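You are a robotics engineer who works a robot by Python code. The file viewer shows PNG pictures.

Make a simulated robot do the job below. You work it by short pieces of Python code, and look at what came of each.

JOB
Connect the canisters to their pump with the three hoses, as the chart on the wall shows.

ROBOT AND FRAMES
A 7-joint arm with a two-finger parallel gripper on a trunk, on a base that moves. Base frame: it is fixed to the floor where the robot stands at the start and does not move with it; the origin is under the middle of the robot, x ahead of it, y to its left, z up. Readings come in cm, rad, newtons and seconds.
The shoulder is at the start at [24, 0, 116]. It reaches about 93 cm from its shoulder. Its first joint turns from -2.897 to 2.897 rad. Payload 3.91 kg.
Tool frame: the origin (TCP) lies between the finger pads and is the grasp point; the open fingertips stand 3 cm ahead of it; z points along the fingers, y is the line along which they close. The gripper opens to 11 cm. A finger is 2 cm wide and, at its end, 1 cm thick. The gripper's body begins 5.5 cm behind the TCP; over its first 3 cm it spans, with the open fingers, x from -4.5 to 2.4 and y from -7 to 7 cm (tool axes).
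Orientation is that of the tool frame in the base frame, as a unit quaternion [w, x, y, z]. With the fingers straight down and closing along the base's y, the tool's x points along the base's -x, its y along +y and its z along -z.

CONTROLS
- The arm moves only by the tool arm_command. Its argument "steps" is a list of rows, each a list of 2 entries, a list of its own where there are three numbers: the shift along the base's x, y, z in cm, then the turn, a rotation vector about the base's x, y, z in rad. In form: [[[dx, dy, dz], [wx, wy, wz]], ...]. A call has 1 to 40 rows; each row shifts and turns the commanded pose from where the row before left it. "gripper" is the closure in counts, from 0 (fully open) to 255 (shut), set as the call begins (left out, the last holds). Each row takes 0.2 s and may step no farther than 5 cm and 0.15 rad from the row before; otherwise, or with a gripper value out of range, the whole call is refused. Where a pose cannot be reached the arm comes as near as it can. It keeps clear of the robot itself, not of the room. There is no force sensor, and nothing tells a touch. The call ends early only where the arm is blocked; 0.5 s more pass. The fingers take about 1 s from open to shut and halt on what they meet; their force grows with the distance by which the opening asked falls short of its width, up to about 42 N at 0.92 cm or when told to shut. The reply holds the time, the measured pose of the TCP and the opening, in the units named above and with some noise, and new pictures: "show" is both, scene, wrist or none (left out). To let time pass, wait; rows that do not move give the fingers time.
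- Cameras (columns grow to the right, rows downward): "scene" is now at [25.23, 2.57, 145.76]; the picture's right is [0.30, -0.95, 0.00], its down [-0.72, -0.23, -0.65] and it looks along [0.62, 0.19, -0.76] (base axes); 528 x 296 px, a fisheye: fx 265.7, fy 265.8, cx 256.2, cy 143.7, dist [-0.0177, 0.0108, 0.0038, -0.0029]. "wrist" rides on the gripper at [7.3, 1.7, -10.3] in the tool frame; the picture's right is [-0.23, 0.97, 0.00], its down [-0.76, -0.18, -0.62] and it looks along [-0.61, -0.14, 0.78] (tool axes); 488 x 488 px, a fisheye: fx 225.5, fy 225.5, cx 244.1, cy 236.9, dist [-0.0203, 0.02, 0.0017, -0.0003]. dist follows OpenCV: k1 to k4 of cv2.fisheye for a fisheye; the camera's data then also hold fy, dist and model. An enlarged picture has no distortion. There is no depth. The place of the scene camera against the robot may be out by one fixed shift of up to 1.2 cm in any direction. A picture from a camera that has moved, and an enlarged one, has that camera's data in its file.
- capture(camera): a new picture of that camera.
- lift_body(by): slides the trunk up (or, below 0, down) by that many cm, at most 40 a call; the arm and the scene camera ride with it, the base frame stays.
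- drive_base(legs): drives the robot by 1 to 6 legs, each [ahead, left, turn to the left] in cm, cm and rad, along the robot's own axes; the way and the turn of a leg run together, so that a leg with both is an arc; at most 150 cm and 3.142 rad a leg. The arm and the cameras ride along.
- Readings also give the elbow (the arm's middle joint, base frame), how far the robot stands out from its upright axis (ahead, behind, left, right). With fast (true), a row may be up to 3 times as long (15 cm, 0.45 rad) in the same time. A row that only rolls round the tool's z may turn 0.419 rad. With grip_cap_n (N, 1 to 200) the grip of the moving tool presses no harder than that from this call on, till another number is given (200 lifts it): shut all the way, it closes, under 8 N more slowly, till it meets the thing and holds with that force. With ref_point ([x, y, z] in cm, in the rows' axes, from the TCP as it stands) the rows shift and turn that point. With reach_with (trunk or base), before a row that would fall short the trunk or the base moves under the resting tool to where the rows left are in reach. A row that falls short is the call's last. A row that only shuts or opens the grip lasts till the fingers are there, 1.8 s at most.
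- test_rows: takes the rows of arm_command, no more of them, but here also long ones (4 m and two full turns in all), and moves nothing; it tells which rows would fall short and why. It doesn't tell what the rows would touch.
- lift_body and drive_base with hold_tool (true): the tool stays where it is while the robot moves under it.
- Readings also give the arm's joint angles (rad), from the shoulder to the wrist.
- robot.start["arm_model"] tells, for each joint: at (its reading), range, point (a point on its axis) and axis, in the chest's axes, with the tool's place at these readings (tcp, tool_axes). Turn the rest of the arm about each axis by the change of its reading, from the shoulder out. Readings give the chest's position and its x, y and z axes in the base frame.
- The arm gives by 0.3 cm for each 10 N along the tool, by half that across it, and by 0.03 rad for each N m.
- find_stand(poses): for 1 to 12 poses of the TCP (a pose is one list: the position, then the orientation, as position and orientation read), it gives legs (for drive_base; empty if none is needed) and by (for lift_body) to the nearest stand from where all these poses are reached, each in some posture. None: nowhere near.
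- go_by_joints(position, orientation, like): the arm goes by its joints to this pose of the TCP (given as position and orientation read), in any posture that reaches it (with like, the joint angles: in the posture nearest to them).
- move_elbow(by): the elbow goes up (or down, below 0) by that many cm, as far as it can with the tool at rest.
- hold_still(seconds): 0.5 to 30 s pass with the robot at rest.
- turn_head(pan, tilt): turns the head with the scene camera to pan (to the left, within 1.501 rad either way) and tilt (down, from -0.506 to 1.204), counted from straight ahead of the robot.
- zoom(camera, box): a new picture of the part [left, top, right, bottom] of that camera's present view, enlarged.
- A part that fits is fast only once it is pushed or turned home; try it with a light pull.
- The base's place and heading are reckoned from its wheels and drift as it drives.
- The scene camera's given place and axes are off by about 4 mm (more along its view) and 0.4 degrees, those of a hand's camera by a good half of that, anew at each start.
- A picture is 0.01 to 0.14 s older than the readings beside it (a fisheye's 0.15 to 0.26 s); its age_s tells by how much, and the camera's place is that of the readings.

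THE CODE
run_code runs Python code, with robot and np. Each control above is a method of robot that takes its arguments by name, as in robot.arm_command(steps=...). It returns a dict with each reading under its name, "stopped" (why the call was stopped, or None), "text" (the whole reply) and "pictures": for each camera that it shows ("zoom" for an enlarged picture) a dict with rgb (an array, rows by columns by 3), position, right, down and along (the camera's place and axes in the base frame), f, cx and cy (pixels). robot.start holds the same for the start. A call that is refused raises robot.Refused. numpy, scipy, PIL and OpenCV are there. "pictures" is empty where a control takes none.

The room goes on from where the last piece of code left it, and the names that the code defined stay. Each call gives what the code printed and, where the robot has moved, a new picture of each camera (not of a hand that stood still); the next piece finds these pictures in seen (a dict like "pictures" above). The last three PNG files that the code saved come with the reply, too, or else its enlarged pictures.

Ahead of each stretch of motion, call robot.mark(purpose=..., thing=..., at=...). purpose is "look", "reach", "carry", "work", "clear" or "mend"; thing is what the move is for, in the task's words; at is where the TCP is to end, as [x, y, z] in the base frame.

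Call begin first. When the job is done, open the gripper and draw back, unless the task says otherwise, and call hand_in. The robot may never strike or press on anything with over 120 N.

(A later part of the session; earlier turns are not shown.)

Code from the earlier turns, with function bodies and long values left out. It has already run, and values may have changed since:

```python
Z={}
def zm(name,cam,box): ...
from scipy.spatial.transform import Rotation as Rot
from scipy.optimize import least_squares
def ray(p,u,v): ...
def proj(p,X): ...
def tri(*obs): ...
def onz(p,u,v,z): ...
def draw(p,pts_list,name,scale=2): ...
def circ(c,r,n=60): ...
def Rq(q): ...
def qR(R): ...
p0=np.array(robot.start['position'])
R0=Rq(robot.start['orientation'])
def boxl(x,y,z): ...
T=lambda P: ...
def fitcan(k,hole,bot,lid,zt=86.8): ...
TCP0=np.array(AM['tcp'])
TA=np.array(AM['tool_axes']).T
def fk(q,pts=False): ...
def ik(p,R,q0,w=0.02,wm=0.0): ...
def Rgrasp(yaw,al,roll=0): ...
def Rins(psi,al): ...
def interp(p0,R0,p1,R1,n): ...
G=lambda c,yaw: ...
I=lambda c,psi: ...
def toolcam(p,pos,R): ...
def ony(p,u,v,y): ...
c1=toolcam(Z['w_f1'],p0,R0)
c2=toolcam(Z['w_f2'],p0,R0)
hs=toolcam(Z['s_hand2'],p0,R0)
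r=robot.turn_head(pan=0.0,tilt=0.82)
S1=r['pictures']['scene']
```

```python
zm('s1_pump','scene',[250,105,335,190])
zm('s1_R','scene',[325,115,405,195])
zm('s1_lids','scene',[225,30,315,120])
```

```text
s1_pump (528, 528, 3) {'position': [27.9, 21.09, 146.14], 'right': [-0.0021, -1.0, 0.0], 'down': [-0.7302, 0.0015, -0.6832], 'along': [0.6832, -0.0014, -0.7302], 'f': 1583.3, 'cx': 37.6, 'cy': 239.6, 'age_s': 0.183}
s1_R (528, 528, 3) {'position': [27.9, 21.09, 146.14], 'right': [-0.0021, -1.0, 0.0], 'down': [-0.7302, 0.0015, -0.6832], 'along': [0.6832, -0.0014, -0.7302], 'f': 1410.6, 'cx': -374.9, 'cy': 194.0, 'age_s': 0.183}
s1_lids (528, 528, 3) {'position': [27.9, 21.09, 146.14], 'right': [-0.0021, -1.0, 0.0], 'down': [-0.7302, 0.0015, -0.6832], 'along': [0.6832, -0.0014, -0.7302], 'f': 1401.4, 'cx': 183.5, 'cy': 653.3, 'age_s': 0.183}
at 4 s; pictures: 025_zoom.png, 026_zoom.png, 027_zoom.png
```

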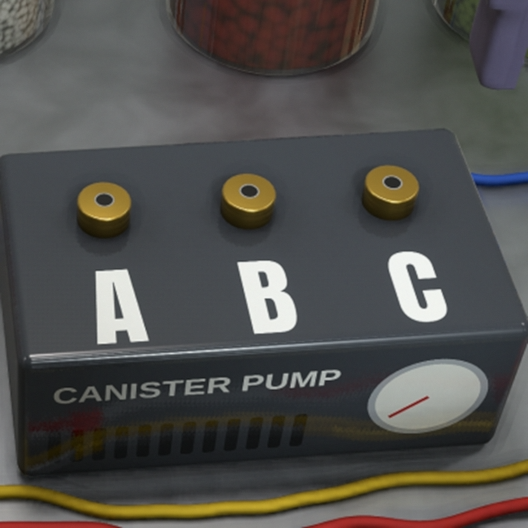

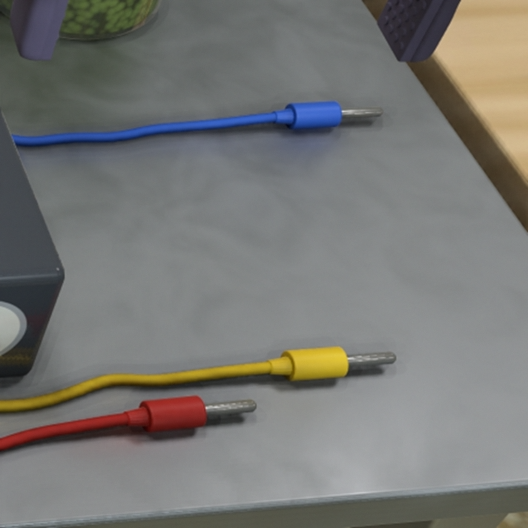

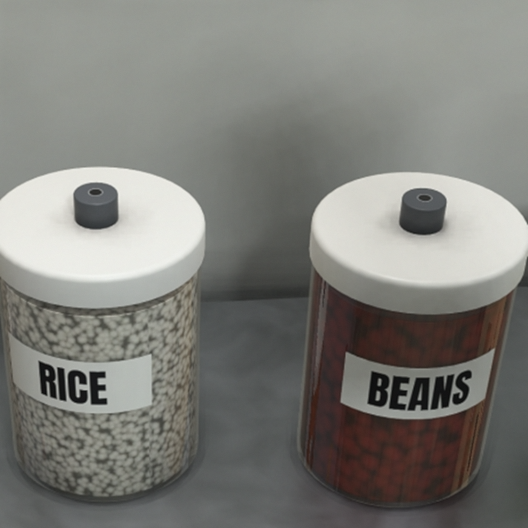

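```python
zm('s1_L','scene',[70,160,145,235])
zm('s1_bL','scene',[120,65,205,150])
zm('w1_len','wrist',[425,175,485,275])
```

```text
s1_L (528, 528, 3) {'position': [27.9, 21.09, 146.14], 'right': [-0.0021, -1.0, 0.0], 'down': [-0.7302, 0.0015, -0.6832], 'along': [0.6832, -0.0014, -0.7302], 'f': 1169.4, 'cx': 1050.1, 'cy': -31.8, 'age_s': 0.183}
s1_bL (528, 528, 3) {'position': [27.9, 21.09, 146.14], 'right': [-0.0021, -1.0, 0.0], 'down': [-0.7302, 0.0015, -0.6832], 'along': [0.6832, -0.0014, -0.7302], 'f': 1352.0, 'cx': 791.8, 'cy': 474.9, 'age_s': 0.183}
w1_len (488, 488, 3) {'position': [55.85, 3.93, 129.03], 'right': [0.2316, 0.9728, 0.0001], 'down': [0.7599, -0.1809, 0.6244], 'along': [0.6074, -0.1446, -0.7811], 'f': 581.3, 'cx': -606.2, 'cy': 300.3, 'age_s': 0.174}
at 4 s; pictures: 028_zoom.png, 029_zoom.png, 030_zoom.png
```

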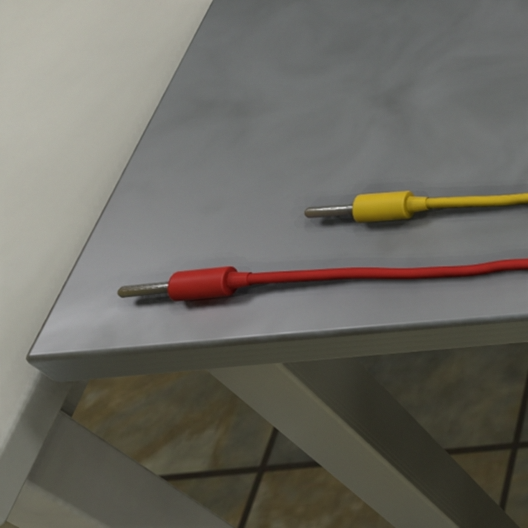

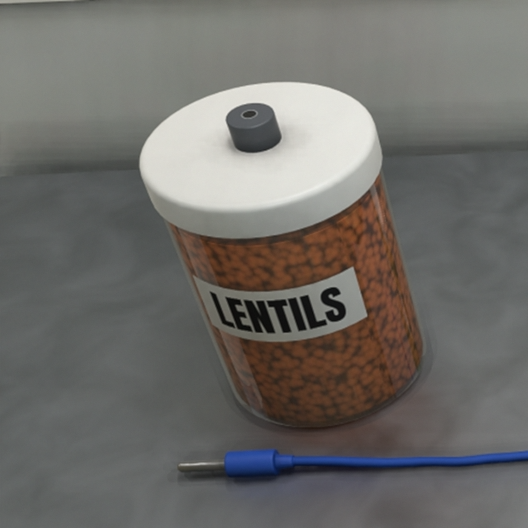

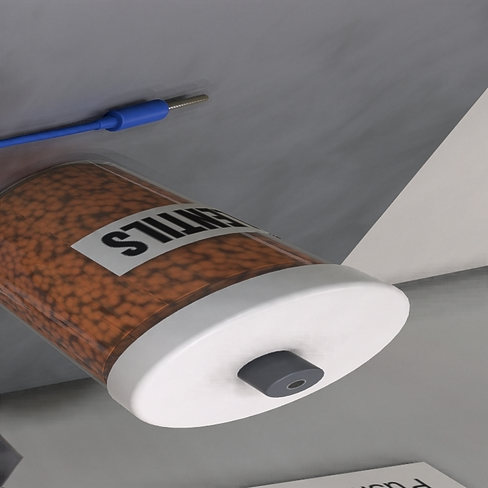

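```python
for i in range(3):
    c=robot.capture(camera='wrist');print(c['text'],c['pictures']['wrist']['position'],c['pictures']['wrist']['along'])
zm('w1_pump','wrist',[260,165,340,245])
zm('w1_bR','wrist',[160,215,230,285])
zm('w1_R','wrist',[150,135,230,215])
```

```text
taken [ 55.85   3.93 129.03] [ 0.607 -0.145 -0.781]
taken [ 55.85   3.93 129.03] [ 0.607 -0.145 -0.781]
taken [ 55.85   3.93 129.03] [ 0.607 -0.145 -0.781]
w1_pump (488, 488, 3) {'position': [55.85, 3.93, 129.03], 'right': [0.2316, 0.9728, 0.0001], 'down': [0.7599, -0.1809, 0.6244], 'along': [0.6074, -0.1446, -0.7811], 'f': 1213.6, 'cx': -86.0, 'cy': 435.6, 'age_s': 0.174}
w1_bR (488, 488, 3) {'position': [55.85, 3.93, 129.03], 'right': [0.2316, 0.9728, 0.0001], 'down': [0.7599, -0.1809, 0.6244], 'along': [0.6074, -0.1446, -0.7811], 'f': 1450.2, 'cx': 578.8, 'cy': 152.8, 'age_s': 0.174}
w1_R (488, 488, 3) {'position': [55.85, 3.93, 129.03], 'right': [0.2316, 0.9728, 0.0001], 'down': [0.7599, -0.1809, 0.6244], 'along': [0.6074, -0.1446, -0.7811], 'f': 1148.5, 'cx': 556.6, 'cy': 599.8, 'age_s': 0.174}
at 4 s; pictures: 034_zoom.png, 035_zoom.png, 036_zoom.png
```

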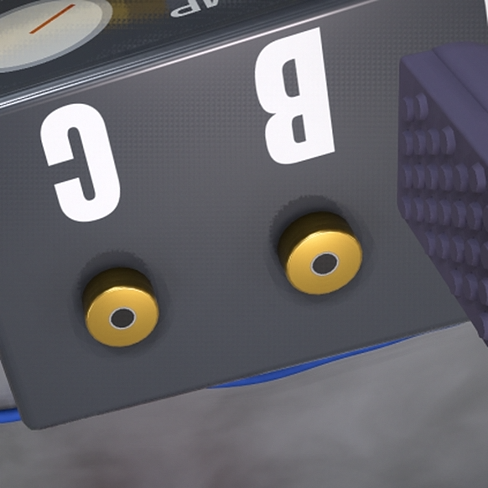

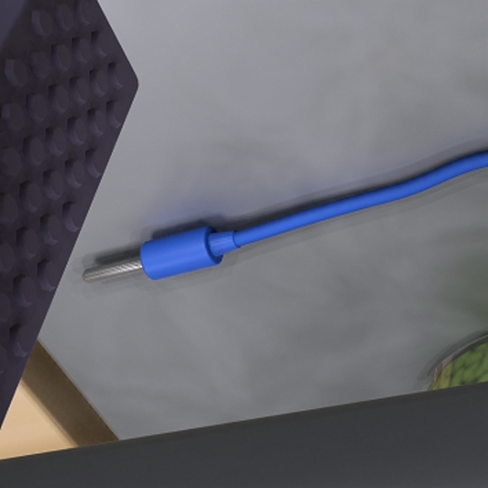

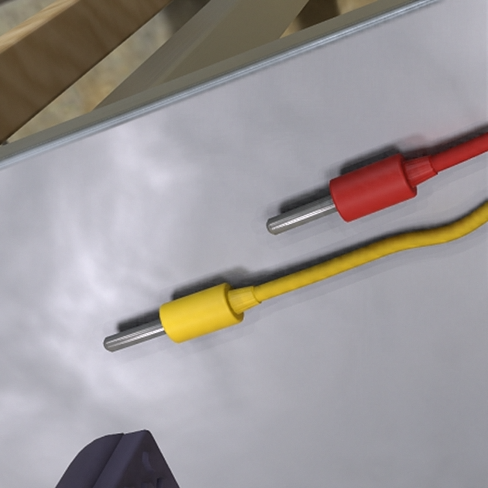

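```python
W0=robot.start['pictures']['wrist']
def camR(p):
    R=np.stack([p['right'],p['down'],p['along']],1);U,_,V=np.linalg.svd(R);return U@V
U,_,V=np.linalg.svd(TA);TAo=U@V
pt0=TCP0+[14,0,116]
C_t=TAo.T@(W0['position']-pt0);C_R=TAo.T@camR(W0);print(C_t,C_R)
def toolpose(w):
    R=camR(w)@C_R.T;return np.array(w['position'])-R@C_t,R
print(toolpose(Z['w1_R']))
# bundle adjustment
OBS=[]  # (zoomname, point, u, v, sigma_cm)
def ob(k,**pts):
    for n,uv in pts.items(): OBS.append((k,n,uv[0],uv[1],uv[2] if len(uv)>2 else 0.05))
TP={}  # zoomname -> tool pose for scene pictures
ob('s_ryR',YRt=(427,245,.1),RRt=(246,253,.1),YRc=(333,229.5,.1),RRc=(153.5,239,.1))
ob('w_R',YRt=(66,327,.1),RRt=(245,217,.1),YRc=(163,296,.1),RRc=(353,180,.1))
ob('s_bR',BRt=(352,282,.1),BRc=(267,267.5,.1));ob('w_bR',BRt=(133,256,.1),BRc=(232.5,232.5,.1))
ob('s_pump',A=(118.5,162.5),B=(260,184.5),C=(404.5,206.5));ob('w_pump',A=(326.5,292.5),B=(217,320),C=(114.5,346))
ob('s_bL',LEN=(278,88),BLt=(170,421,.1),BLc=(234,430,.1));ob('s_lids',RICE=(108.5,160),BEANS=(427.5,214.5))
ob('s1_pump',A=(104,199.5),B=(249,191),C=(393,182.5));ob('w1_pump',B=(325,264),C=(122,317.5))
ob('s1_R',BRt=(383,113,.1),BRc=(314,115.5,.1),YRt=(396,357,.1),YRc=(315.5,364,.1),RRt=(256,405,.1),RRc=(174,413.5,.1))
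ob('w1_bR',BRt=(83,276,.1),BRc=(181,252.5,.1));ob('w1_R',YRt=(104,345,.1),YRc=(201,312,.1),RRt=(267,227,.1),RRc=(373,187,.1))
ob('s1_lids',RICE=(95,192),BEANS=(424.5,198));ob('s1_bL',LEN=(249,114),BLt=(178,467,.1),BLc=(251,463,.1));ob('w1_len',LEN=(296,384),BLt=(208,97,.15),BLc=(139,114,.15))
ob('s_ryL',RLt=(103,286,.1),RLc=(166,295,.1),YLt=(266,259,.1),YLc=(328,269,.1));ob('s1_L',RLt=(117,292,.1),RLc=(203,283,.1),YLt=(304,212,.1),YLc=(383,206,.1))
# finger pad corners in the tool frame: t_<x sign><y sign>
ob('w_f1',t_pp=(83,158),t_mp=(81,262));ob('w_f2',t_pm=(333,82),t_mm=(384,180))
ob('s_hand2',t_mm=(224,410.5),t_pm=(233,431));TP['s_hand2']=toolpose(W0)
ob('s1_R',t_pm=(399,60,.1),t_mm=(379,20,.1));TP['s1_R']=toolpose(Z['w1_R'])
def iswrist(k): return k[0]=='w'
def early(k): return k[1]=='_'
def corr(p,x,loc=True):
    R=camR(p);R2=R@Rot.from_rotvec(x[3:6]).as_matrix();o=dict(p)
    o['position']=np.array(p['position'])+R@x[:3];o['right'],o['down'],o['along']=R2.T;return o
CAL={}
def getcam(k,x):
    p=Z[k]
    if iswrist(k): p=corr(p,x[0:6])
    else:
        p=corr(p,x[6:12]);p['position']=p['position']+x[12:15]
    return p
def BA(verbose=True):
    global XC,PTS
    names=sorted({o[1] for o in OBS if not o[1].startswith('t_')})
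    init=[]
    for n in names:
        oo=[(Z[o[0]],o[2],o[3]) for o in OBS if o[1]==n];init.append(tri(*oo)[0])
    def res(v,show=False):
        x=v[:21];P=dict(zip(names,v[21:].reshape(-1,3)));r=[];cams={}
        Rb=Rot.from_rotvec([0,0,x[17]]).as_matrix()
        for k,n,u,vv,s in OBS:
            if k not in cams: cams[k]=getcam(k,x)
            p=cams[k];o,d=ray(p,u,vv)
            if n.startswith('t_'):
                pt=np.array([x[18]*(1 if n[2]=='p' else -1),x[19]*(1 if n[3]=='p' else -1),x[20]])
                tp=toolpose(Z[k]) if iswrist(k) else TP[k];X=tp[0]+tp[1]@pt
            else:
                X=P[n]
                if early(k): X=Rb@X+[x[15],x[16],0]
            e=np.cross(d,X-o);r+=list(e/s)
            if show and np.linalg.norm(e)>1.5*s: print('  big',k,n,round(np.linalg.norm(e),2))
        r+=list(x[0:3]/0.2)+list(x[3:6]/0.004)+list(x[6:9]/0.4)+list(x[9:12]/0.007)+list(x[12:15]/0.6)+[x[15]/0.5,x[16]/0.5,x[17]/0.008,(x[18]-1)/0.05,(x[19]-5.58)/0.08,(x[20]-3)/0.08]
        r+=[(P['A'][2]-P['B'][2])/.02,(P['C'][2]-P['B'][2])/.02,(P['RICE'][2]-P['LEN'][2])/.03,(P['BEANS'][2]-P['LEN'][2])/.03]
        cs=[n for n in names if n.endswith('c') and len(n)==3];m=np.mean([P[n][2] for n in cs])
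        r+=[(P[n][2]-m)/.03 for n in cs]+[(P[n][2]-m)/.1 for n in names if n.endswith('t') and len(n)==3]
        return np.array(r)
    v0=np.r_[np.zeros(18),1,5.58,3,np.ravel(init)]
    s=least_squares(res,v0,loss='soft_l1',f_scale=2,x_scale='jac');XC=s.x[:21];PTS=dict(zip(names,s.x[21:].reshape(-1,3)))
    sd=np.sqrt(np.diag(np.linalg.inv(s.jac.T@s.jac)))
    if verbose:
        res(s.x,True);print('cost',s.cost,len(s.fun));print('wrist',XC[:3],XC[3:6]*1000,'scene',XC[6:9],XC[9:12]*1000,XC[12:15],'base',XC[15:18],'fing',XC[18:21])
        for i,n in enumerate(names): print(n,PTS[n].round(2),sd[21+3*i:24+3*i].round(2))
BA()
```

```text
[  7.246   1.765 -10.272] [[-0.226 -0.762 -0.607]
 [ 0.974 -0.177 -0.141]
 [-0.    -0.623  0.782]]
(array([ 63.101,   2.119, 118.769]), array([[-1.   ,  0.006,  0.001],
       [ 0.006,  1.   , -0.001],
       [-0.001, -0.001, -1.   ]]))
  big s_hand2 t_mm 0.1
cost 10.682980870502876 229
wrist [-0.325  0.068  0.002] [-1.301 -0.033  0.335] scene [ 0.367 -0.074  0.201] [ 2.415  5.525 -3.01 ] [ 0.074  0.903 -0.447] base [ 0.028 -0.136  0.001] fing [0.946 5.591 2.999]
A [77.57 18.19 95.65] [0.29 0.19 0.36]
B [78.11 11.69 95.65] [0.29 0.12 0.36]
BEANS [103.02   7.12 104.56] [0.6  0.14 0.3 ]
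BLc [84.36 53.48 86.83] [0.4  0.61 0.47]
BLt [84.   57.74 86.82] [0.41 0.67 0.48]
BRc [ 90.02 -20.73  86.83] [0.45 0.29 0.47]
BRt [ 90.31 -25.03  86.81] [0.46 0.34 0.47]
C [78.66  5.19 95.65] [0.29 0.08 0.36]
LEN [ 94.14  51.2  104.56] [0.51 0.59 0.3 ]
RICE [103.55  26.25 104.56] [0.6  0.31 0.3 ]
RLc [59.64 67.59 86.83] [0.24 0.78 0.47]
RLt [59.11 71.92 86.82] [0.26 0.84 0.48]
RRc [68.38 -6.3  86.83] [0.21 0.14 0.47]
RRt [ 68.89 -10.62  86.82] [0.22 0.18 0.47]
YLc [64.49 59.6  86.83] [0.25 0.68 0.47]
YLt [64.08 63.92 86.82] [0.26 0.74 0.48]
YRc [ 71.45 -14.46  86.83] [0.24 0.22 0.47]
YRt [ 71.88 -18.81  86.84] [0.25 0.26 0.47]
at 4 s; pictures: none, as the robot has not moved
```

```python
from scipy.interpolate import CubicSpline, PchipInterpolator
from scipy.spatial.transform import Slerp, RotationSpline
def now():
    return toolpose(robot.capture(camera='wrist')['pictures']['wrist'])
def rows_for(start,wps,v=4.0,w=0.13,ease=True,smooth=3.0):
    # poly-line through poses, corners rounded, timed by the larger of shift and turn
    ps=[start]+list(wps);P=[];Q=[]
    for (a,A),(b,B) in zip(ps[:-1],ps[1:]):
        d=np.linalg.norm(b-a);ang=Rot.from_matrix(B@A.T).magnitude();n=max(2,int(np.ceil(20*max(d/v,ang/w))))
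        for p,R in interp(a,A,b,B,n):P.append(p);Q.append(Rot.from_matrix(R).as_quat())
    P=np.array([start[0]]+P);Q=np.array([Rot.from_matrix(start[1]).as_quat()]+Q)
    for i in range(1,len(Q)):
        if Q[i]@Q[i-1]<0:Q[i]*=-1
    k=int(20*smooth) if ease else 1
    X=np.c_[P,Q];X=np.r_[np.repeat(X[:1],k-1,0),X,np.repeat(X[-1:],k-1,0)]
    X=np.stack([np.convolve(X[:,j],np.ones(k)/k,'valid') for j in range(7)],1)
    n=int(np.ceil((len(X)-1)/20));s=np.linspace(0,len(X)-1,n+1)
    X=np.stack([np.interp(s,np.arange(len(X)),X[:,j]) for j in range(7)],1)
    Rs=Rot.from_quat(X[:,3:]);rows=[]
    for i in range(n): rows.append([(X[i+1,:3]-X[i,:3]).round(4).tolist(),(Rs[i+1]*Rs[i].inv()).as_rotvec().round(5).tolist()])
    return rows
def rep(r):
    print({k:r[k] for k in ('t','stopped','position','finger_gap','joint angles','elbow') if k in r})
def go(wps,gripper=None,test=False,start=None,show='none',**kw):
    st=start or now();extra={k:kw.pop(k) for k in ('grip_cap_n',) if k in kw}
    rows=rows_for(st,wps,**kw)
    if test:
        print(len(rows),robot.test_rows(steps=rows[:40])['text']);return
    for i in range(0,len(rows),40):
        a=dict(steps=rows[i:i+40],show=show,**extra)
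        if gripper is not None:a['gripper']=gripper
        r=robot.arm_command(**a)
        if r['stopped']:print(r['text']);break
    rep(r);p,R=now();print('err',(p-wps[-1][0]).round(2),(Rot.from_matrix(R@wps[-1][1].T).as_rotvec()*1000).round(1));return r
AL=33
def yaw_of(c,t): d=PTS[t]-PTS[c];return np.degrees(np.arctan2(d[1],d[0]))
def grasp_pose(c,yaw,al=AL,back=0.35,clear=0.15,rad=0.78,roll=0):
    R=Rgrasp(yaw,al,roll);a=np.radians(al)
    # contact line between the finger's x=-1 edge and its end
    h=rad-clear;z1=3-h/np.cos(a);x2=min(1,-1+h/np.sin(a));z2=z1+(x2+1)*np.tan(a)
    g=np.array([(-1+x2)/2,0,(z1+z2)/2])
    p=np.array([np.cos(np.radians(yaw)),np.sin(np.radians(yaw)),0])
    return np.array(c)-back*p-R@g,R
yaw=yaw_of('BRc','BRt');print(yaw)
gp,gR=grasp_pose(PTS['BRc'],yaw);print(gp)
pre=gp+[0,0,6]
go([(pre+[-4,2,8],gR),(pre,gR)],test=True)
```

```text
-86.1283694390181
[ 89.927 -19.309  89.257]
19 every row is in reach
at 4 s; pictures: scene, wrist
```

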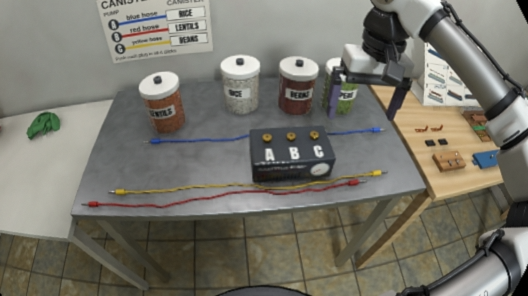

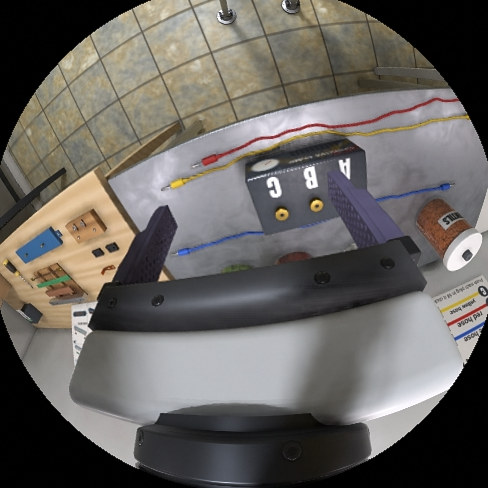

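```python
robot.mark(purpose='reach',thing='blue hose, right plug',at=gp.round(1).tolist())
pre=gp+[-0.7,0,6]
r=go([(pre+[-4,2,8],gR),(pre,gR)],gripper=165)
def zat(name,cam,X,half):
    p=robot.capture(camera=cam)['pictures'][cam]
    pc=corr(p,XC[0:6]) if cam=='wrist' else dict(corr(p,XC[6:12]))
    if cam=='scene':pc['position']=pc['position']+XC[12:15]
    u,v=proj(pc,X);H,W=p['rgb'].shape[:2]
    b=[int(max(0,u-half)),int(max(0,v-half)),int(min(W,u+half)),int(min(H,v+half))]
    z=robot.zoom(camera=cam,box=b)['pictures']['zoom'];Z[name]=z
    if cam=='scene':TP[name]=now()
    return z
z=zat('w2_bR','wrist',PTS['BRc']+[0,-1,0],55)
print(proj(getcam('w2_bR',XC),[PTS['BRc'],PTS['BRt']]))
z=zat('s2_hand','scene',pre+[0,3,0],55)
```

```text
{'t': 7.8, 'stopped': None, 'position': [89.27, -19.3, 95.23], 'finger_gap': 3.83, 'joint angles': [0.822, 1.609, -1.791, 0.792, 1.173, -1.4, -1.599], 'elbow': [52.77, -2.94, 116.8]}
err [ 0.31 -0.05 -0.02] [ 0.9 -0.7  0.3]
[[248.793 306.274]
 [213.054 117.028]]
at 8 s; pictures: scene, wrist, 044_zoom.png, 046_zoom.png
```

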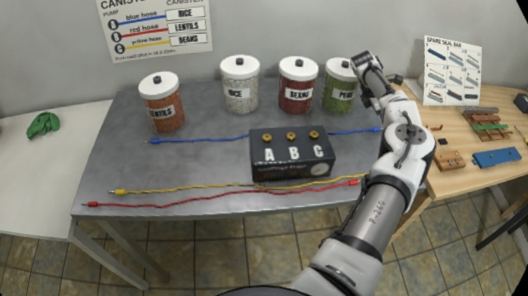

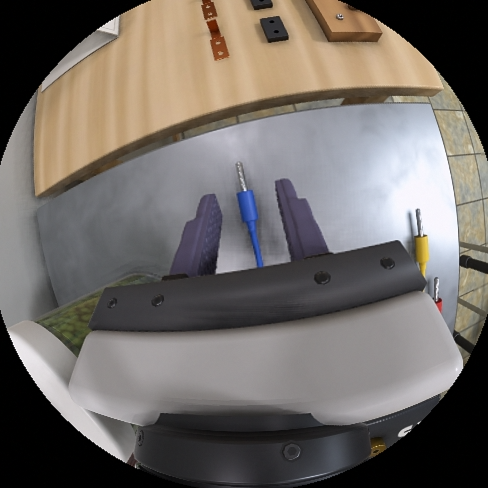

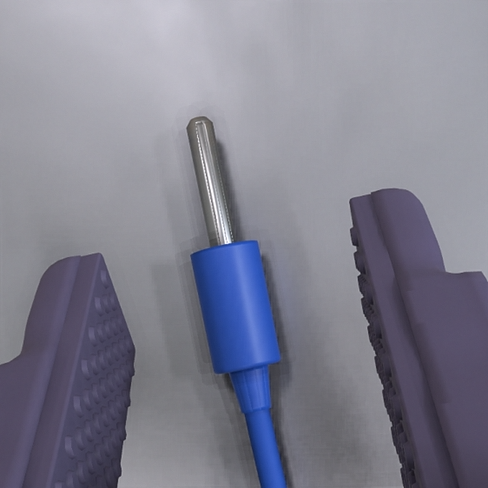

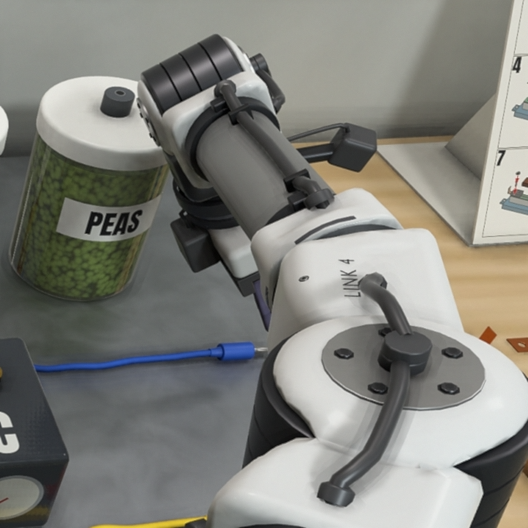

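```python
def chest(r): return np.array(r['chest position'])
for i in range(3):
    r=robot.hold_still(seconds=0.5);p,R=now();q=np.array(r['joint angles'])
    print(r['position'],r['orientation'],p.round(2),np.round(qR(R),4),(fk(q)[0]).round(2),r['chest position'],r['robot x, y, heading'],r['finger_gap'])
```

```text
[89.3, -19.3, 95.28] [0.194, 0.701, -0.654, 0.208] [ 89.58 -19.36  95.29] [ 0.193  0.701 -0.655  0.208] [ 73.38 -40.27 -20.58] [16.04, 21.24, 115.87] [1.9, 20.89, -0.002] 3.83
[89.3, -19.29, 95.28] [0.194, 0.701, -0.654, 0.208] [ 89.58 -19.35  95.29] [ 0.193  0.701 -0.655  0.208] [ 73.38 -40.27 -20.58] [16.05, 21.24, 115.87] [1.9, 20.89, -0.002] 3.83
[89.3, -19.29, 95.28] [0.194, 0.701, -0.654, 0.208] [ 89.57 -19.35  95.29] [ 0.193  0.701 -0.655  0.208] [ 73.38 -40.27 -20.58] [16.05, 21.24, 115.87] [1.9, 20.89, -0.002] 3.83
at 9 s; pictures: scene, wrist
```

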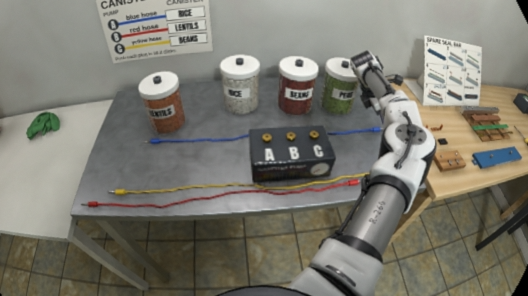

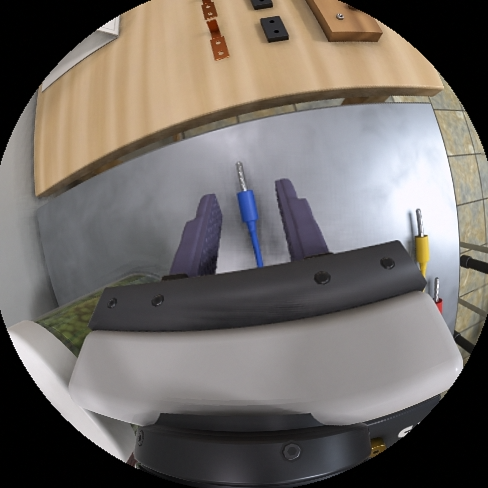

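```python
z=zat('w2_yR','wrist',PTS['YRc']+[0,-1,0],32)
z=zat('w2_C','wrist',PTS['C'],25)
z=zat('w2_f','wrist',now()[0]+now()[1]@[0,0,3],60)
```

```text
at 9 s; pictures: 057_zoom.png, 059_zoom.png, 063_zoom.png
```

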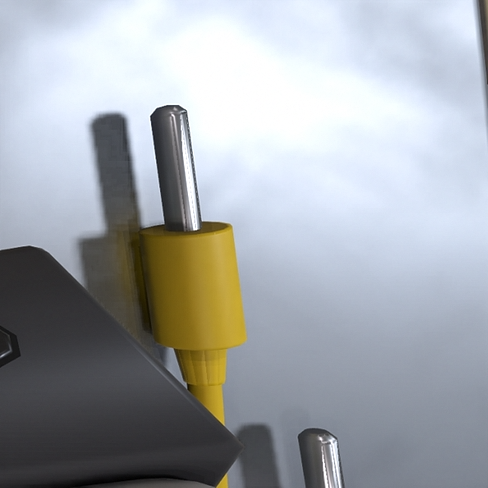

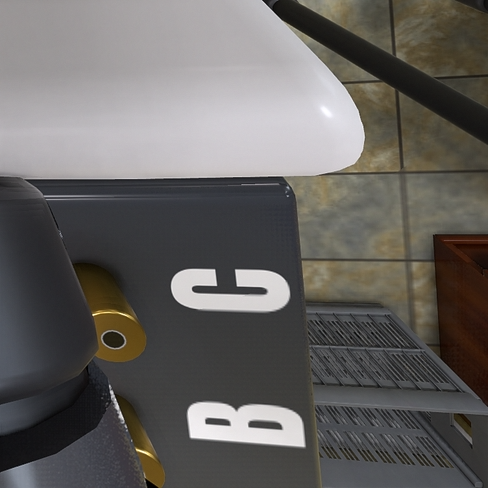

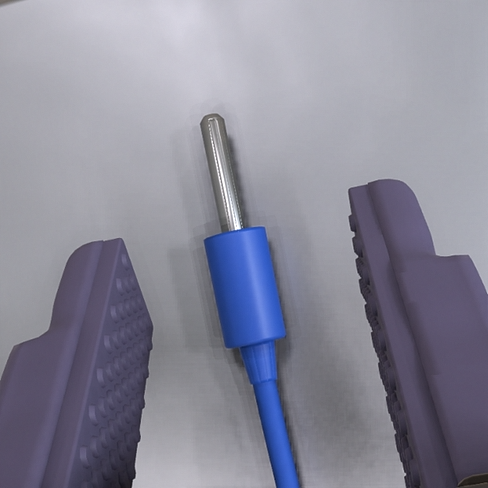

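```python
GAP={'':11.02,'1':11.02,'2':3.83}
def st(k): return k.split('_')[0][1:]
ob('w2_bR',BRc=(236,307,.04),BRt=(198.5,119,.05));ob('w2_yR',YRc=(193,285,.05),YRt=(168,110,.06));ob('w2_C',C=(114,339.5,.06));ob('w2_yR',RRt=(317,434,.06))
ob('w2_f',t_pm=(121,238,.03),t_mm=(153,327,.03),t_pp=(349,190,.03))
def BA(verbose=True,show=None):
    global XC,PTS,ST
    names=sorted({o[1] for o in OBS if not o[1].startswith('t_')})
    sts=sorted({st(o[0]) for o in OBS})
    init=[]
    for n in names:
        init.append(PTS[n] if n in PTS else tri(*[(Z[o[0]],o[2],o[3]) for o in OBS if o[1]==n])[0])
    ns=6*len(sts)
    RY=[]
    for k,n,u,vv,s in OBS:
        o,d=ray(Z[k],u,vv);Rc=camR(Z[k]);RY.append((o,Rc,Rc.T@d))
    tps={k:(toolpose(Z[k]) if iswrist(k) else TP.get(k)) for k in {o[0] for o in OBS}}
    def res(v,show=False):
        x=v[:21];SS=dict(zip(sts,v[21:21+ns].reshape(-1,6)));P=dict(zip(names,v[21+ns:].reshape(-1,3)));r=[]
        Rb=Rot.from_rotvec([0,0,x[17]]).as_matrix();Rw=Rot.from_rotvec(x[3:6]).as_matrix();Rs=Rot.from_rotvec(x[9:12]).as_matrix()
        SR={s:Rot.from_rotvec(a[3:]).as_matrix() for s,a in SS.items()}
        for (k,n,u,vv,s),(o,Rc,dc) in zip(OBS,RY):
            a=SS[st(k)];Ra=SR[st(k)]
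            if iswrist(k):
                o=o+Rc@x[0:3];d=Rc@Rw@dc
                if not n.startswith('t_'): o=o+a[:3];d=Ra@d
            else: o=o+Rc@x[6:9]+x[12:15];d=Rc@Rs@dc
            if n.startswith('t_'):
                pt=np.array([x[18]*(1 if n[2]=='p' else -1),(GAP[st(k)]/2+x[19])*(1 if n[3]=='p' else -1),x[20]])
                tp=tps[k];X=tp[0]+tp[1]@pt
                if not iswrist(k): X=X+a[:3]
            else:
                X=P[n]
                if early(k): X=Rb@X+[x[15],x[16],0]
            e=np.cross(d,X-o);r+=list(e/s)
            if show and np.linalg.norm(e)>1.8*s: print('  big',k,n,round(np.linalg.norm(e),2))
        r+=list(x[0:3]/0.2)+list(x[3:6]/0.004)+list(x[6:9]/0.4)+list(x[9:12]/0.007)+list(x[12:15]/0.6)+[x[15]/0.5,x[16]/0.5,x[17]/0.008,(x[18]-1)/0.05,(x[19]-.08)/0.08,(x[20]-3)/0.08]
        for a in SS.values(): r+=list(a[:3]/0.1)+list(a[3:]/0.002)
        r+=[(P['A'][2]-P['B'][2])/.02,(P['C'][2]-P['B'][2])/.02,(P['RICE'][2]-P['LEN'][2])/.03,(P['BEANS'][2]-P['LEN'][2])/.03]
        cs=[n for n in names if n.endswith('c') and len(n)==3];m=np.mean([P[n][2] for n in cs])
        r+=[(P[n][2]-m)/.03 for n in cs]+[(P[n][2]-m)/.1 for n in names if n.endswith('t') and len(n)==3]
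        return np.array(r)
    v0=np.r_[np.zeros(18),1,.08,3,np.zeros(ns),np.ravel(init)]
    s=least_squares(res,v0,loss='soft_l1',f_scale=2,x_scale='jac');XC=s.x[:21];PTS.update(zip(names,s.x[21+ns:].reshape(-1,3)));ST=dict(zip(sts,s.x[21:21+ns].reshape(-1,6)))
    sd=np.sqrt(np.diag(np.linalg.inv(s.jac.T@s.jac)))
    if verbose:
        res(s.x,True);print('cost',s.cost,len(s.fun));print('wrist',XC[:3],XC[3:6]*1000,'scene',XC[6:9],XC[9:12]*1000,XC[12:15],'base',XC[15:18],'fing',XC[18:21])
        print({k:(a[:3].round(2).tolist(),(a[3:]*1000).round(1).tolist()) for k,a in ST.items()})
        for i,n in enumerate(names):
            if show is None or n in show: print(n,PTS[n].round(2),sd[21+ns+3*i:24+ns+3*i].round(2))
BA()
def wtool(k):
    # corrected wrist camera of picture k, in the tool frame
    p,R=toolpose(Z[k]);return toolcam(corr(Z[k],XC[:6]),p,R)
c=getcam('w2_bR',XC)
for z in (86.6,86.9,87.2):
    f1,f2,b1,b2=[onz(c,*uv,z) for uv in [(191,254),(257,240),(214,372),(281,361)]];t=onz(c,198.5,117,z)
    print(z,'dia',np.linalg.norm(f1-f2).round(2),np.linalg.norm(b1-b2).round(2),'len',np.linalg.norm((f1+f2-b1-b2)/2).round(2),'pin',np.linalg.norm((f1+f2)/2-t).round(2),(f1+f2+b1+b2)/4,np.degrees(np.arctan2(*(t-(b1+b2)/2)[[1,0]])))
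```

```text
big s_hand2 t_mm 0.09
cost 12.219263584104679 274
wrist [-0.338  0.062 -0.03 ] [-1.307  0.765  0.373] scene [ 0.025 -0.009  0.151] [ 2.965  4.058 -2.876] [ 0.091  0.566 -0.323] base [-0.106 -0.083  0.001] fing [0.958 0.105 3.006]
{'': ([-0.05, -0.02, 0.01], [0.2, -0.4, 0.0]), '1': ([0.08, 0.02, 0.03], [0.1, -0.7, 0.2]), '2': ([-0.03, -0.02, -0.04], [-0.7, 0.6, 0.6])}
A [77.69 18.28 95.63] [0.13 0.13 0.16]
B [78.25 11.77 95.64] [0.12 0.11 0.16]
BEANS [103.19   7.2  104.59] [0.25 0.12 0.19]
BLc [84.59 53.79 86.71] [0.24 0.28 0.18]
BLt [84.22 58.08 86.71] [0.26 0.31 0.21]
BRc [ 90.28 -20.78  86.7 ] [0.11 0.1  0.19]
BRt [ 90.61 -25.1   86.66] [0.12 0.12 0.2 ]
C [78.79  5.24 95.64] [0.11 0.09 0.16]
LEN [ 94.33  51.43 104.59] [0.27 0.27 0.19]
RICE [103.74  26.39 104.59] [0.27 0.17 0.19]
RLc [59.74 67.96 86.71] [0.25 0.37 0.18]
RLt [59.2  72.31 86.7 ] [0.26 0.41 0.21]
RRc [68.53 -6.29 86.71] [0.11 0.1  0.18]
RRt [ 69.05 -10.6   86.71] [0.1  0.09 0.18]
YLc [64.62 59.92 86.7 ] [0.23 0.32 0.18]
YLt [64.2  64.27 86.7 ] [0.25 0.36 0.21]
YRc [ 71.62 -14.49  86.7 ] [0.1  0.09 0.18]
YRt [ 72.05 -18.81  86.72] [0.1  0.1  0.18]
86.6 dia 1.56 1.59 len 2.81 pin 2.98 [ 90.344 -20.769  86.6  ] -85.83352717325052
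86.9 dia 1.54 1.57 len 2.77 pin 2.94 [ 90.313 -20.757  86.9  ] -85.83352717325053
87.2 dia 1.52 1.55 len 2.73 pin 2.9 [ 90.282 -20.746  87.2  ] -85.83352717325056
at 9 s; pictures: none, as the robot has not moved
```

```python
gp,gR=grasp_pose([90.33,-20.77,86.68],-85.8,rad=0.79,clear=0.12,back=0.35);print(gp)
r=go([(gp+[0,0,2],gR),(gp,gR)],v=2.5,smooth=2)
def zhand(name,half=60,at=(1.0,0,3.5)):
    p,R=now();return zat(name,'wrist',p+R@np.array(at),half)
z=zhand('w3_g')
c=getcam('w3_g',XC);print(proj(c,[[90.33,-20.77,86.68],PTS['BRt']]))
```

```text
[ 90.224 -19.33   89.071]
{'t': 10.6, 'stopped': None, 'position': [89.93, -19.28, 89.14], 'finger_gap': 3.83, 'joint angles': [0.761, 1.517, -1.834, 0.679, 1.155, -1.306, -1.602], 'elbow': [54.29, -1.32, 112.94]}
err [-0.08  0.23  0.06] [1.  1.1 1.2]
[[252.883 326.51 ]
 [210.132  87.67 ]]
at 11 s; pictures: scene, wrist, 069_zoom.png
```

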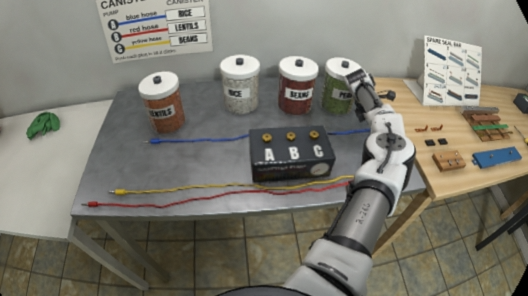

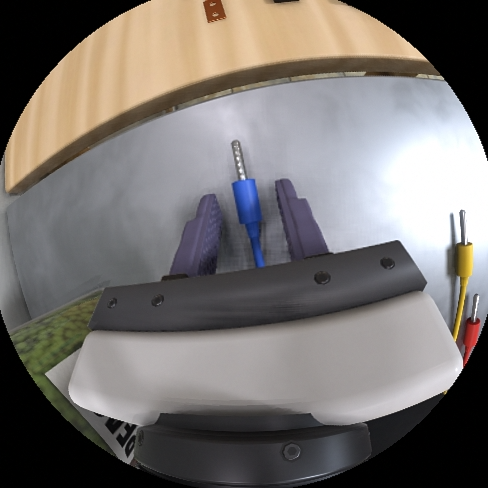

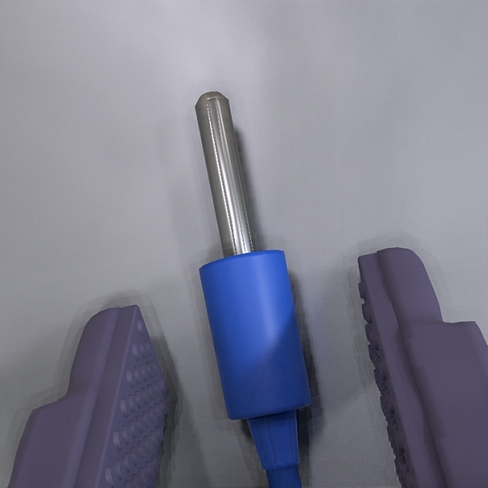

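```python
def dims(k,cs,tip,z):
    c=getcam(k,XC);f1,f2,b1,b2=[onz(c,*uv,z) for uv in cs];t=onz(c,*tip,z)
    print(z,'dia',np.linalg.norm(f1-f2).round(3),np.linalg.norm(b1-b2).round(3),'len',np.linalg.norm((f1+f2-b1-b2)/2).round(3),'pin',np.linalg.norm((f1+f2)/2-t).round(3),(f1+f2+b1+b2)/4,np.degrees(np.arctan2(*(t-(b1+b2)/2)[[1,0]])).round(1))
    return (f1+f2+b1+b2)/4,np.degrees(np.arctan2(*(t-(b1+b2)/2)[[1,0]]))
for z in (86.4,86.7,87): dims('w3_g',[(199,267),(283,251),(228,418),(311,403)],(211,92),z)
robot.mark(purpose='reach',thing='blue hose, right plug',at=gp.round(1).tolist())
r=robot.arm_command(steps=[[[0,0,0],[0,0,0]]],gripper=255);rep(r)
z=zhand('w4_g')
```

```text
86.4 dia 1.606 1.61 len 2.88 pin 3.063 [ 90.337 -20.62   86.4  ] -86.2
86.7 dia 1.575 1.578 len 2.823 pin 3.003 [ 90.307 -20.602  86.7  ] -86.2
87 dia 1.543 1.547 len 2.767 pin 2.943 [ 90.276 -20.584  87.   ] -86.2
{'t': 11.6, 'stopped': None, 'position': [90.03, -19.18, 89.05], 'finger_gap': 1.45, 'joint angles': [0.763, 1.517, -1.834, 0.681, 1.154, -1.304, -1.6], 'elbow': [54.29, -1.32, 112.94]}
at 12 s; pictures: scene, wrist, 074_zoom.png
```

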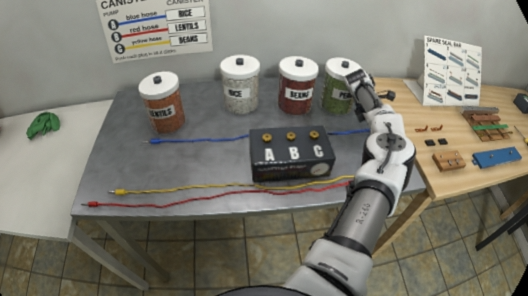

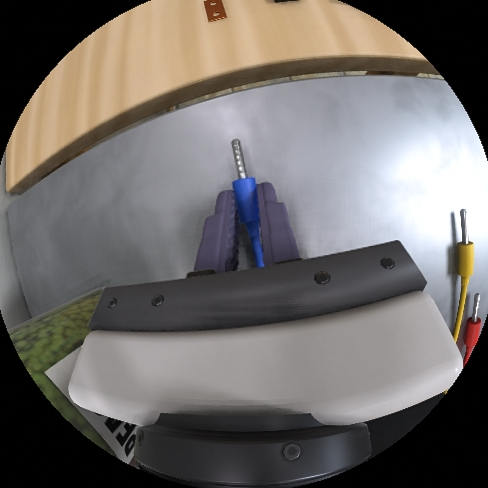

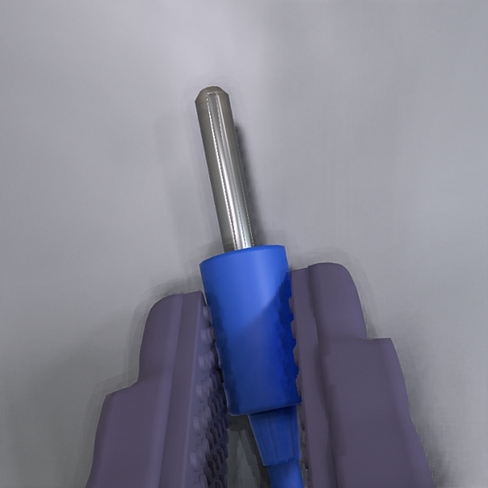

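```python
pg,Rg=now()
Ri=Rins(48,AL)
Rm=interp(pg,Rg,pg,Ri,10)[1][1]
wps=[(pg+[-0.5,0,4],Rg),(pg+[-2,-1,12],Rm),(np.array([88,-20,115.]),Ri)]
go(wps,test=True)
robot.mark(purpose='carry',thing='blue hose, right plug',at=[88,-20,115])
r=go(wps)
z=zat('s5_bL','scene',[85,45,86.7],50)
z=zhand('w5_g')
```

```text
18 would fall short: row 9, 10, 11, 12, 13, 14, 15, 16, 18 (row 9: the arm is stretched; short by 0.7 cm and 0.07 rad; no clear posture reaches the last pose from here; it does with the base 7.1 cm ahead and -7.1 to the left; it does with the tool turned by [-0.192, -0.209, -0.436] rad about the base axes; with reach_with the robot looks for a place from which the rows are in reach)
{'t': 13.9, 'stopped': None, 'position': [87.79, -20.13, 105.05], 'finger_gap': 1.45, 'joint angles': [0.74, 1.693, -1.517, 0.229, 1.674, -1.564, -1.82], 'elbow': [54.77, -0.39, 120.55]}
err [ -0.07  -0.36 -10.04] [-869.6  298.1  362.4]
at 14 s; pictures: scene, wrist, 083_zoom.png, 087_zoom.png
```

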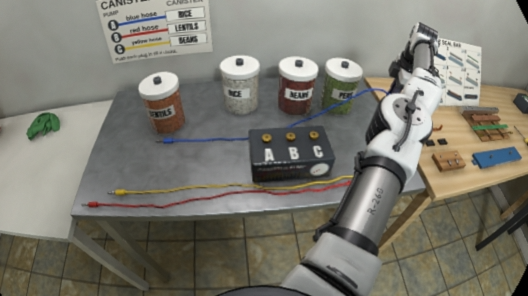

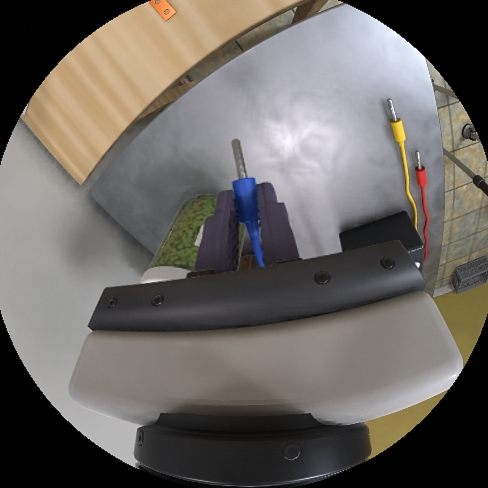

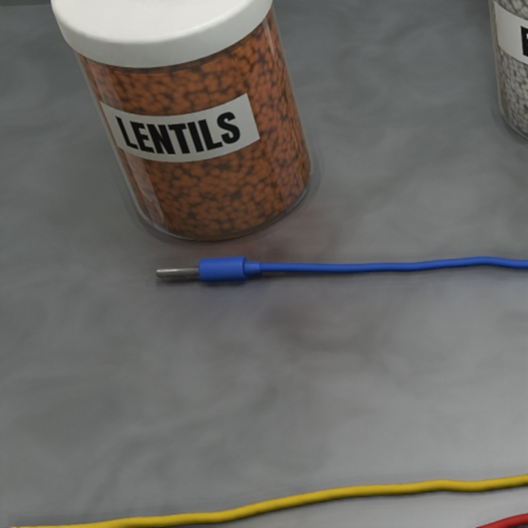

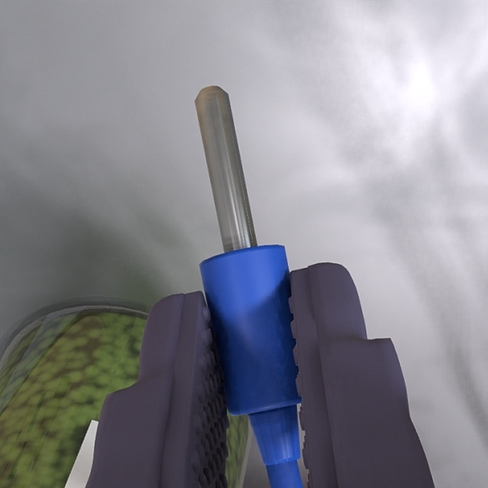

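```python
c=getcam('s5_bL',XC);print(onz(c,223,269,86.7),onz(c,156,274,86.7))
def go(wps,gripper=None,test=False,start=None,show='none',**kw):
    global CMD
    stt=start or now();extra={k:kw.pop(k) for k in ('grip_cap_n',) if k in kw}
    rows=rows_for(stt,wps,**kw)
    assert len(rows)<=40,len(rows)
    t=robot.test_rows(steps=rows)['text']
    if test or 'every row is in reach' not in t:
        print(len(rows),t)
        if not test: raise RuntimeError('not moved')
        return
    a=dict(steps=rows,show=show,**extra)
    if gripper is not None:a['gripper']=gripper
    r=robot.arm_command(**a)
    if r['stopped']:print(r['text'])
    CMD=wps[-1]
    rep(r);p,R=now();print('err',(p-wps[-1][0]).round(2),(np.array(r['position'])-wps[-1][0]).round(2),(Rot.from_matrix(R@wps[-1][1].T).as_rotvec()*1000).round(1));return r
pn,Rn=now()
for tgt,psi in [([84,-17,118],48),([82,-17,120],45),([85,-14,122],45),([84,-18,118],30)]:
    Ri=Rins(psi,AL);tgt=np.array(tgt,float)
    go([(pn+(tgt-pn)*[.8,.8,.4],interp(pn,Rn,pn,Ri,4)[0][1]),(tgt,Ri)],test=True)
```

```text
[84.954 49.355 86.7  ] [84.491 53.643 86.7  ]
11 every row is in reach
11 every row is in reach
11 every row is in reach
12 every row is in reach
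at 15 s; pictures: scene, wrist
```

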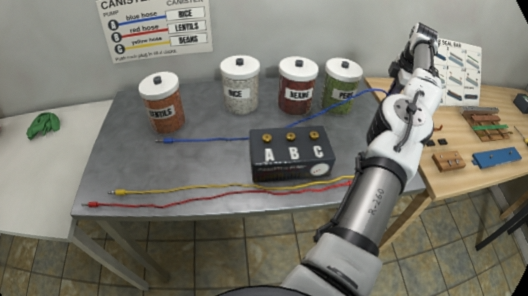

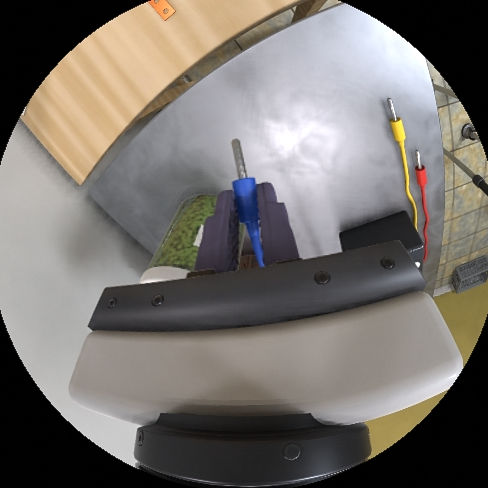

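```python
Ri=Rins(36,AL);tgt=np.array([84.5,-17.5,123.])
robot.mark(purpose='carry',thing='blue hose, right plug',at=tgt.tolist())
r=go([(pn+(tgt-pn)*[.8,.8,.35],interp(pn,Rn,pn,Ri,4)[0][1]),(tgt,Ri)])
z=zat('s6_bL','scene',[85,40,86.7],50)
z=zhand('w6_g')
```

```text
{'t': 17.4, 'stopped': None, 'position': [84.45, -17.67, 123.1], 'finger_gap': 1.45, 'joint angles': [1.194, 1.613, -0.984, 0.853, 2.012, -1.435, -0.899], 'elbow': [41.98, -11.36, 119.42]}
err [ 0.09 -0.21  0.1 ] [-0.05 -0.17  0.1 ] [ 3.4  0.4 -6.2]
at 18 s; pictures: scene, wrist, 104_zoom.png, 108_zoom.png
```

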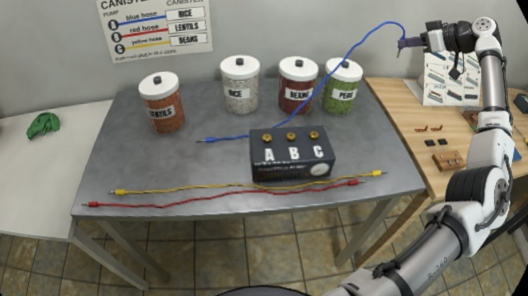

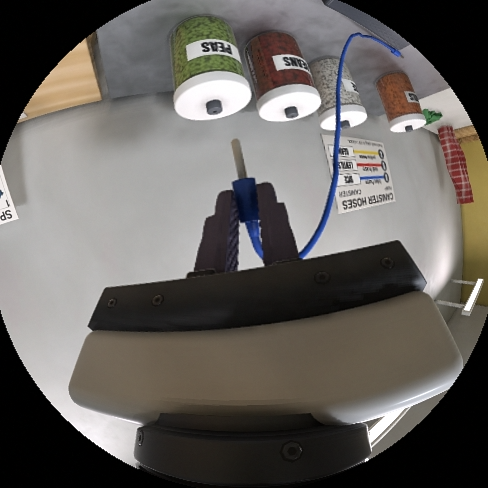

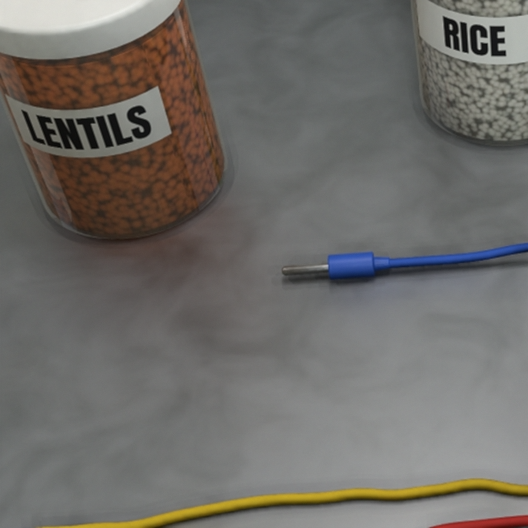

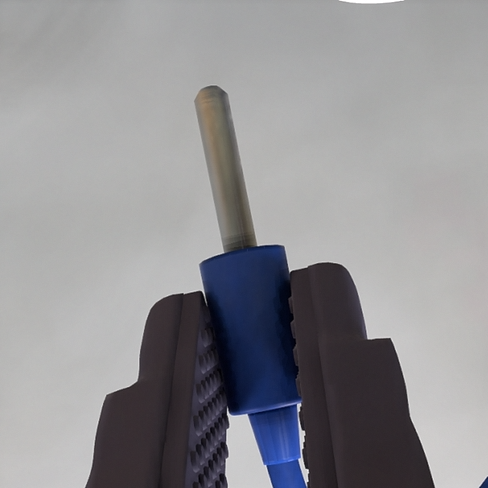

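```python
c=getcam('s6_bL',XC);print(onz(c,351,265,86.7),onz(c,282,272,86.7))
p,R=now()
z=zat('s6_h','scene',p+R@[1,0,3],30)
z=zat('w6_lids','wrist',(PTS['BEANS']+PTS['RICE'])/2,42)
print(proj(getcam('w6_lids',XC),[PTS['BEANS'],PTS['RICE']]))
z=zat('w6_len','wrist',PTS['LEN'],25)
print(proj(getcam('w6_len',XC),[PTS['LEN']]))
```

```text
[85.265 35.61  86.7  ] [84.639 39.909 86.7  ]
[[ 79.566 278.197]
 [308.026 304.845]]
[201.798 279.598]
at 18 s; pictures: 112_zoom.png, 115_zoom.png, 117_zoom.png
```

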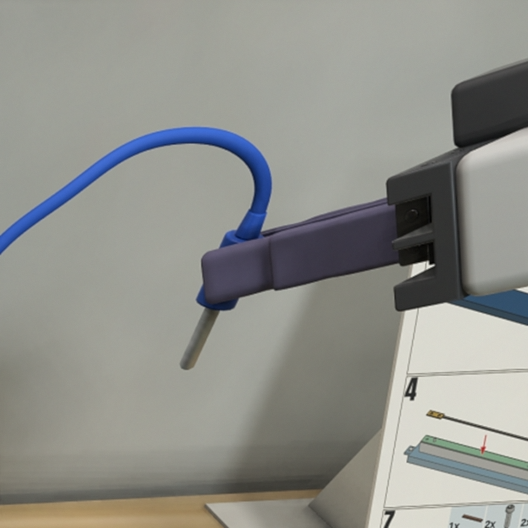

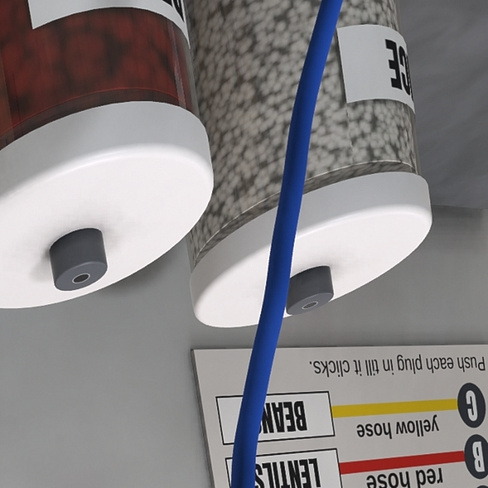

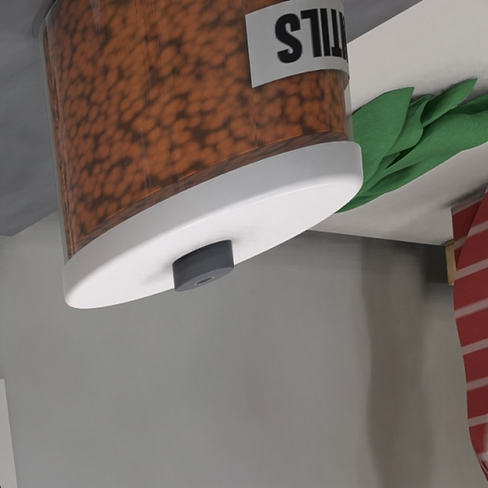

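```python
GAP['6']=1.45
ob('w6_lids',BEANS=(81,278),RICE=(310,305));ob('w6_len',LEN=(204,280,.07))
BA(show=['A','B','C','RICE','BEANS','LEN'])
def stool(k):
    p,R=TP[k];return toolcam(getcam(k,XC),p,R)
wc=wtool('w6_g');sc=stool('s6_h')
tip,e=tri((wc,210.5,88),(sc,186,367));print('tip',tip,e)
bk,e=tri((wc,283,461),(sc,257.5,214));print('relief end',bk,e)
a=(tip-bk)/np.linalg.norm(tip-bk);print(a,np.linalg.norm(tip-bk),np.degrees(np.arctan2(a[2],a[0])))
# from the grasp on the table
c3=getcam('w4_g',XC);p4,R4=toolpose(Z['w4_g'])
t4=R4.T@(onz(c3,210.5,88,86.7)-p4);b4=R4.T@(onz(c3,283,461,86.7)-p4);print(t4,b4,np.linalg.norm(t4-b4))
```

```text
big s_hand2 t_mm 0.1
cost 12.341314983524814 289
wrist [-0.337  0.064 -0.03 ] [-1.177  0.784 -0.182] scene [ 0.036 -0.006  0.15 ] [ 2.81   3.863 -3.269] [ 0.09   0.557 -0.329] base [-0.11  -0.088  0.001] fing [0.958 0.105 3.007]
{'': ([-0.05, -0.02, 0.02], [0.2, -0.5, 0.0]), '1': ([0.07, 0.02, 0.03], [0.2, -0.7, 0.2]), '2': ([-0.04, -0.01, -0.04], [-0.6, 0.6, 0.6]), '6': ([0.01, -0.0, -0.0], [-0.4, -0.1, -0.2])}
A [77.67 18.28 95.63] [0.11 0.12 0.14]
B [78.23 11.77 95.64] [0.1  0.1  0.14]
BEANS [103.15   7.21 104.59] [0.17 0.11 0.14]
C [78.77  5.24 95.64] [0.1  0.09 0.14]
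LEN [ 94.26  51.41 104.6 ] [0.19 0.25 0.15]
RICE [103.67  26.39 104.6 ] [0.18 0.17 0.15]
tip [ 3.698 -0.014  5.19 ] [0.03, 0.03]
relief end [-1.973  0.045  1.532] [0.05, 0.05]
[ 0.84  -0.009  0.542] 6.74925664381946 32.826015436163594
[ 3.717 -0.01   5.26 ] [-2.03   0.023  1.522] 6.855091652257878
at 18 s; pictures: none, as the robot has not moved
```

```python
TIP=np.array([3.70,-0.01,5.21]);ALH=32.9
def ins_pose(hole,psi,h,tip=None,al=None):
    R=Rins(psi,ALH if al is None else al);return np.array(hole)+[0,0,h]-R@(TIP if tip is None else tip),R
PSI=48
pp,Rp=ins_pose(PTS['RICE'],PSI,1.5);print(pp)
robot.mark(purpose='carry',thing='blue hose, plug to the RICE canister',at=ins_pose(PTS['RICE'],PSI,-3)[0].round(1).tolist())
r=go([(np.array([92,14,120.]),Rp),(pp+[0,0,4],Rp),(pp,Rp)])
z=zat('s7_h','scene',PTS['RICE']+[0,0,2],25)
z=zhand('w7_g',at=(4,0,5.5))
```

```text
[102.083  24.641 112.039]
{'t': 21.7, 'stopped': None, 'position': [101.93, 24.65, 111.98], 'finger_gap': 1.45, 'joint angles': [0.648, 1.51, -1.237, 1.073, 1.827, -0.937, -0.557], 'elbow': [56.48, 1.84, 114.35]}
err [-0.06  0.08 -0.13] [-0.15  0.01 -0.06] [ 1.1 -4.9  1.1]
at 22 s; pictures: scene, wrist, 123_zoom.png, 127_zoom.png
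```

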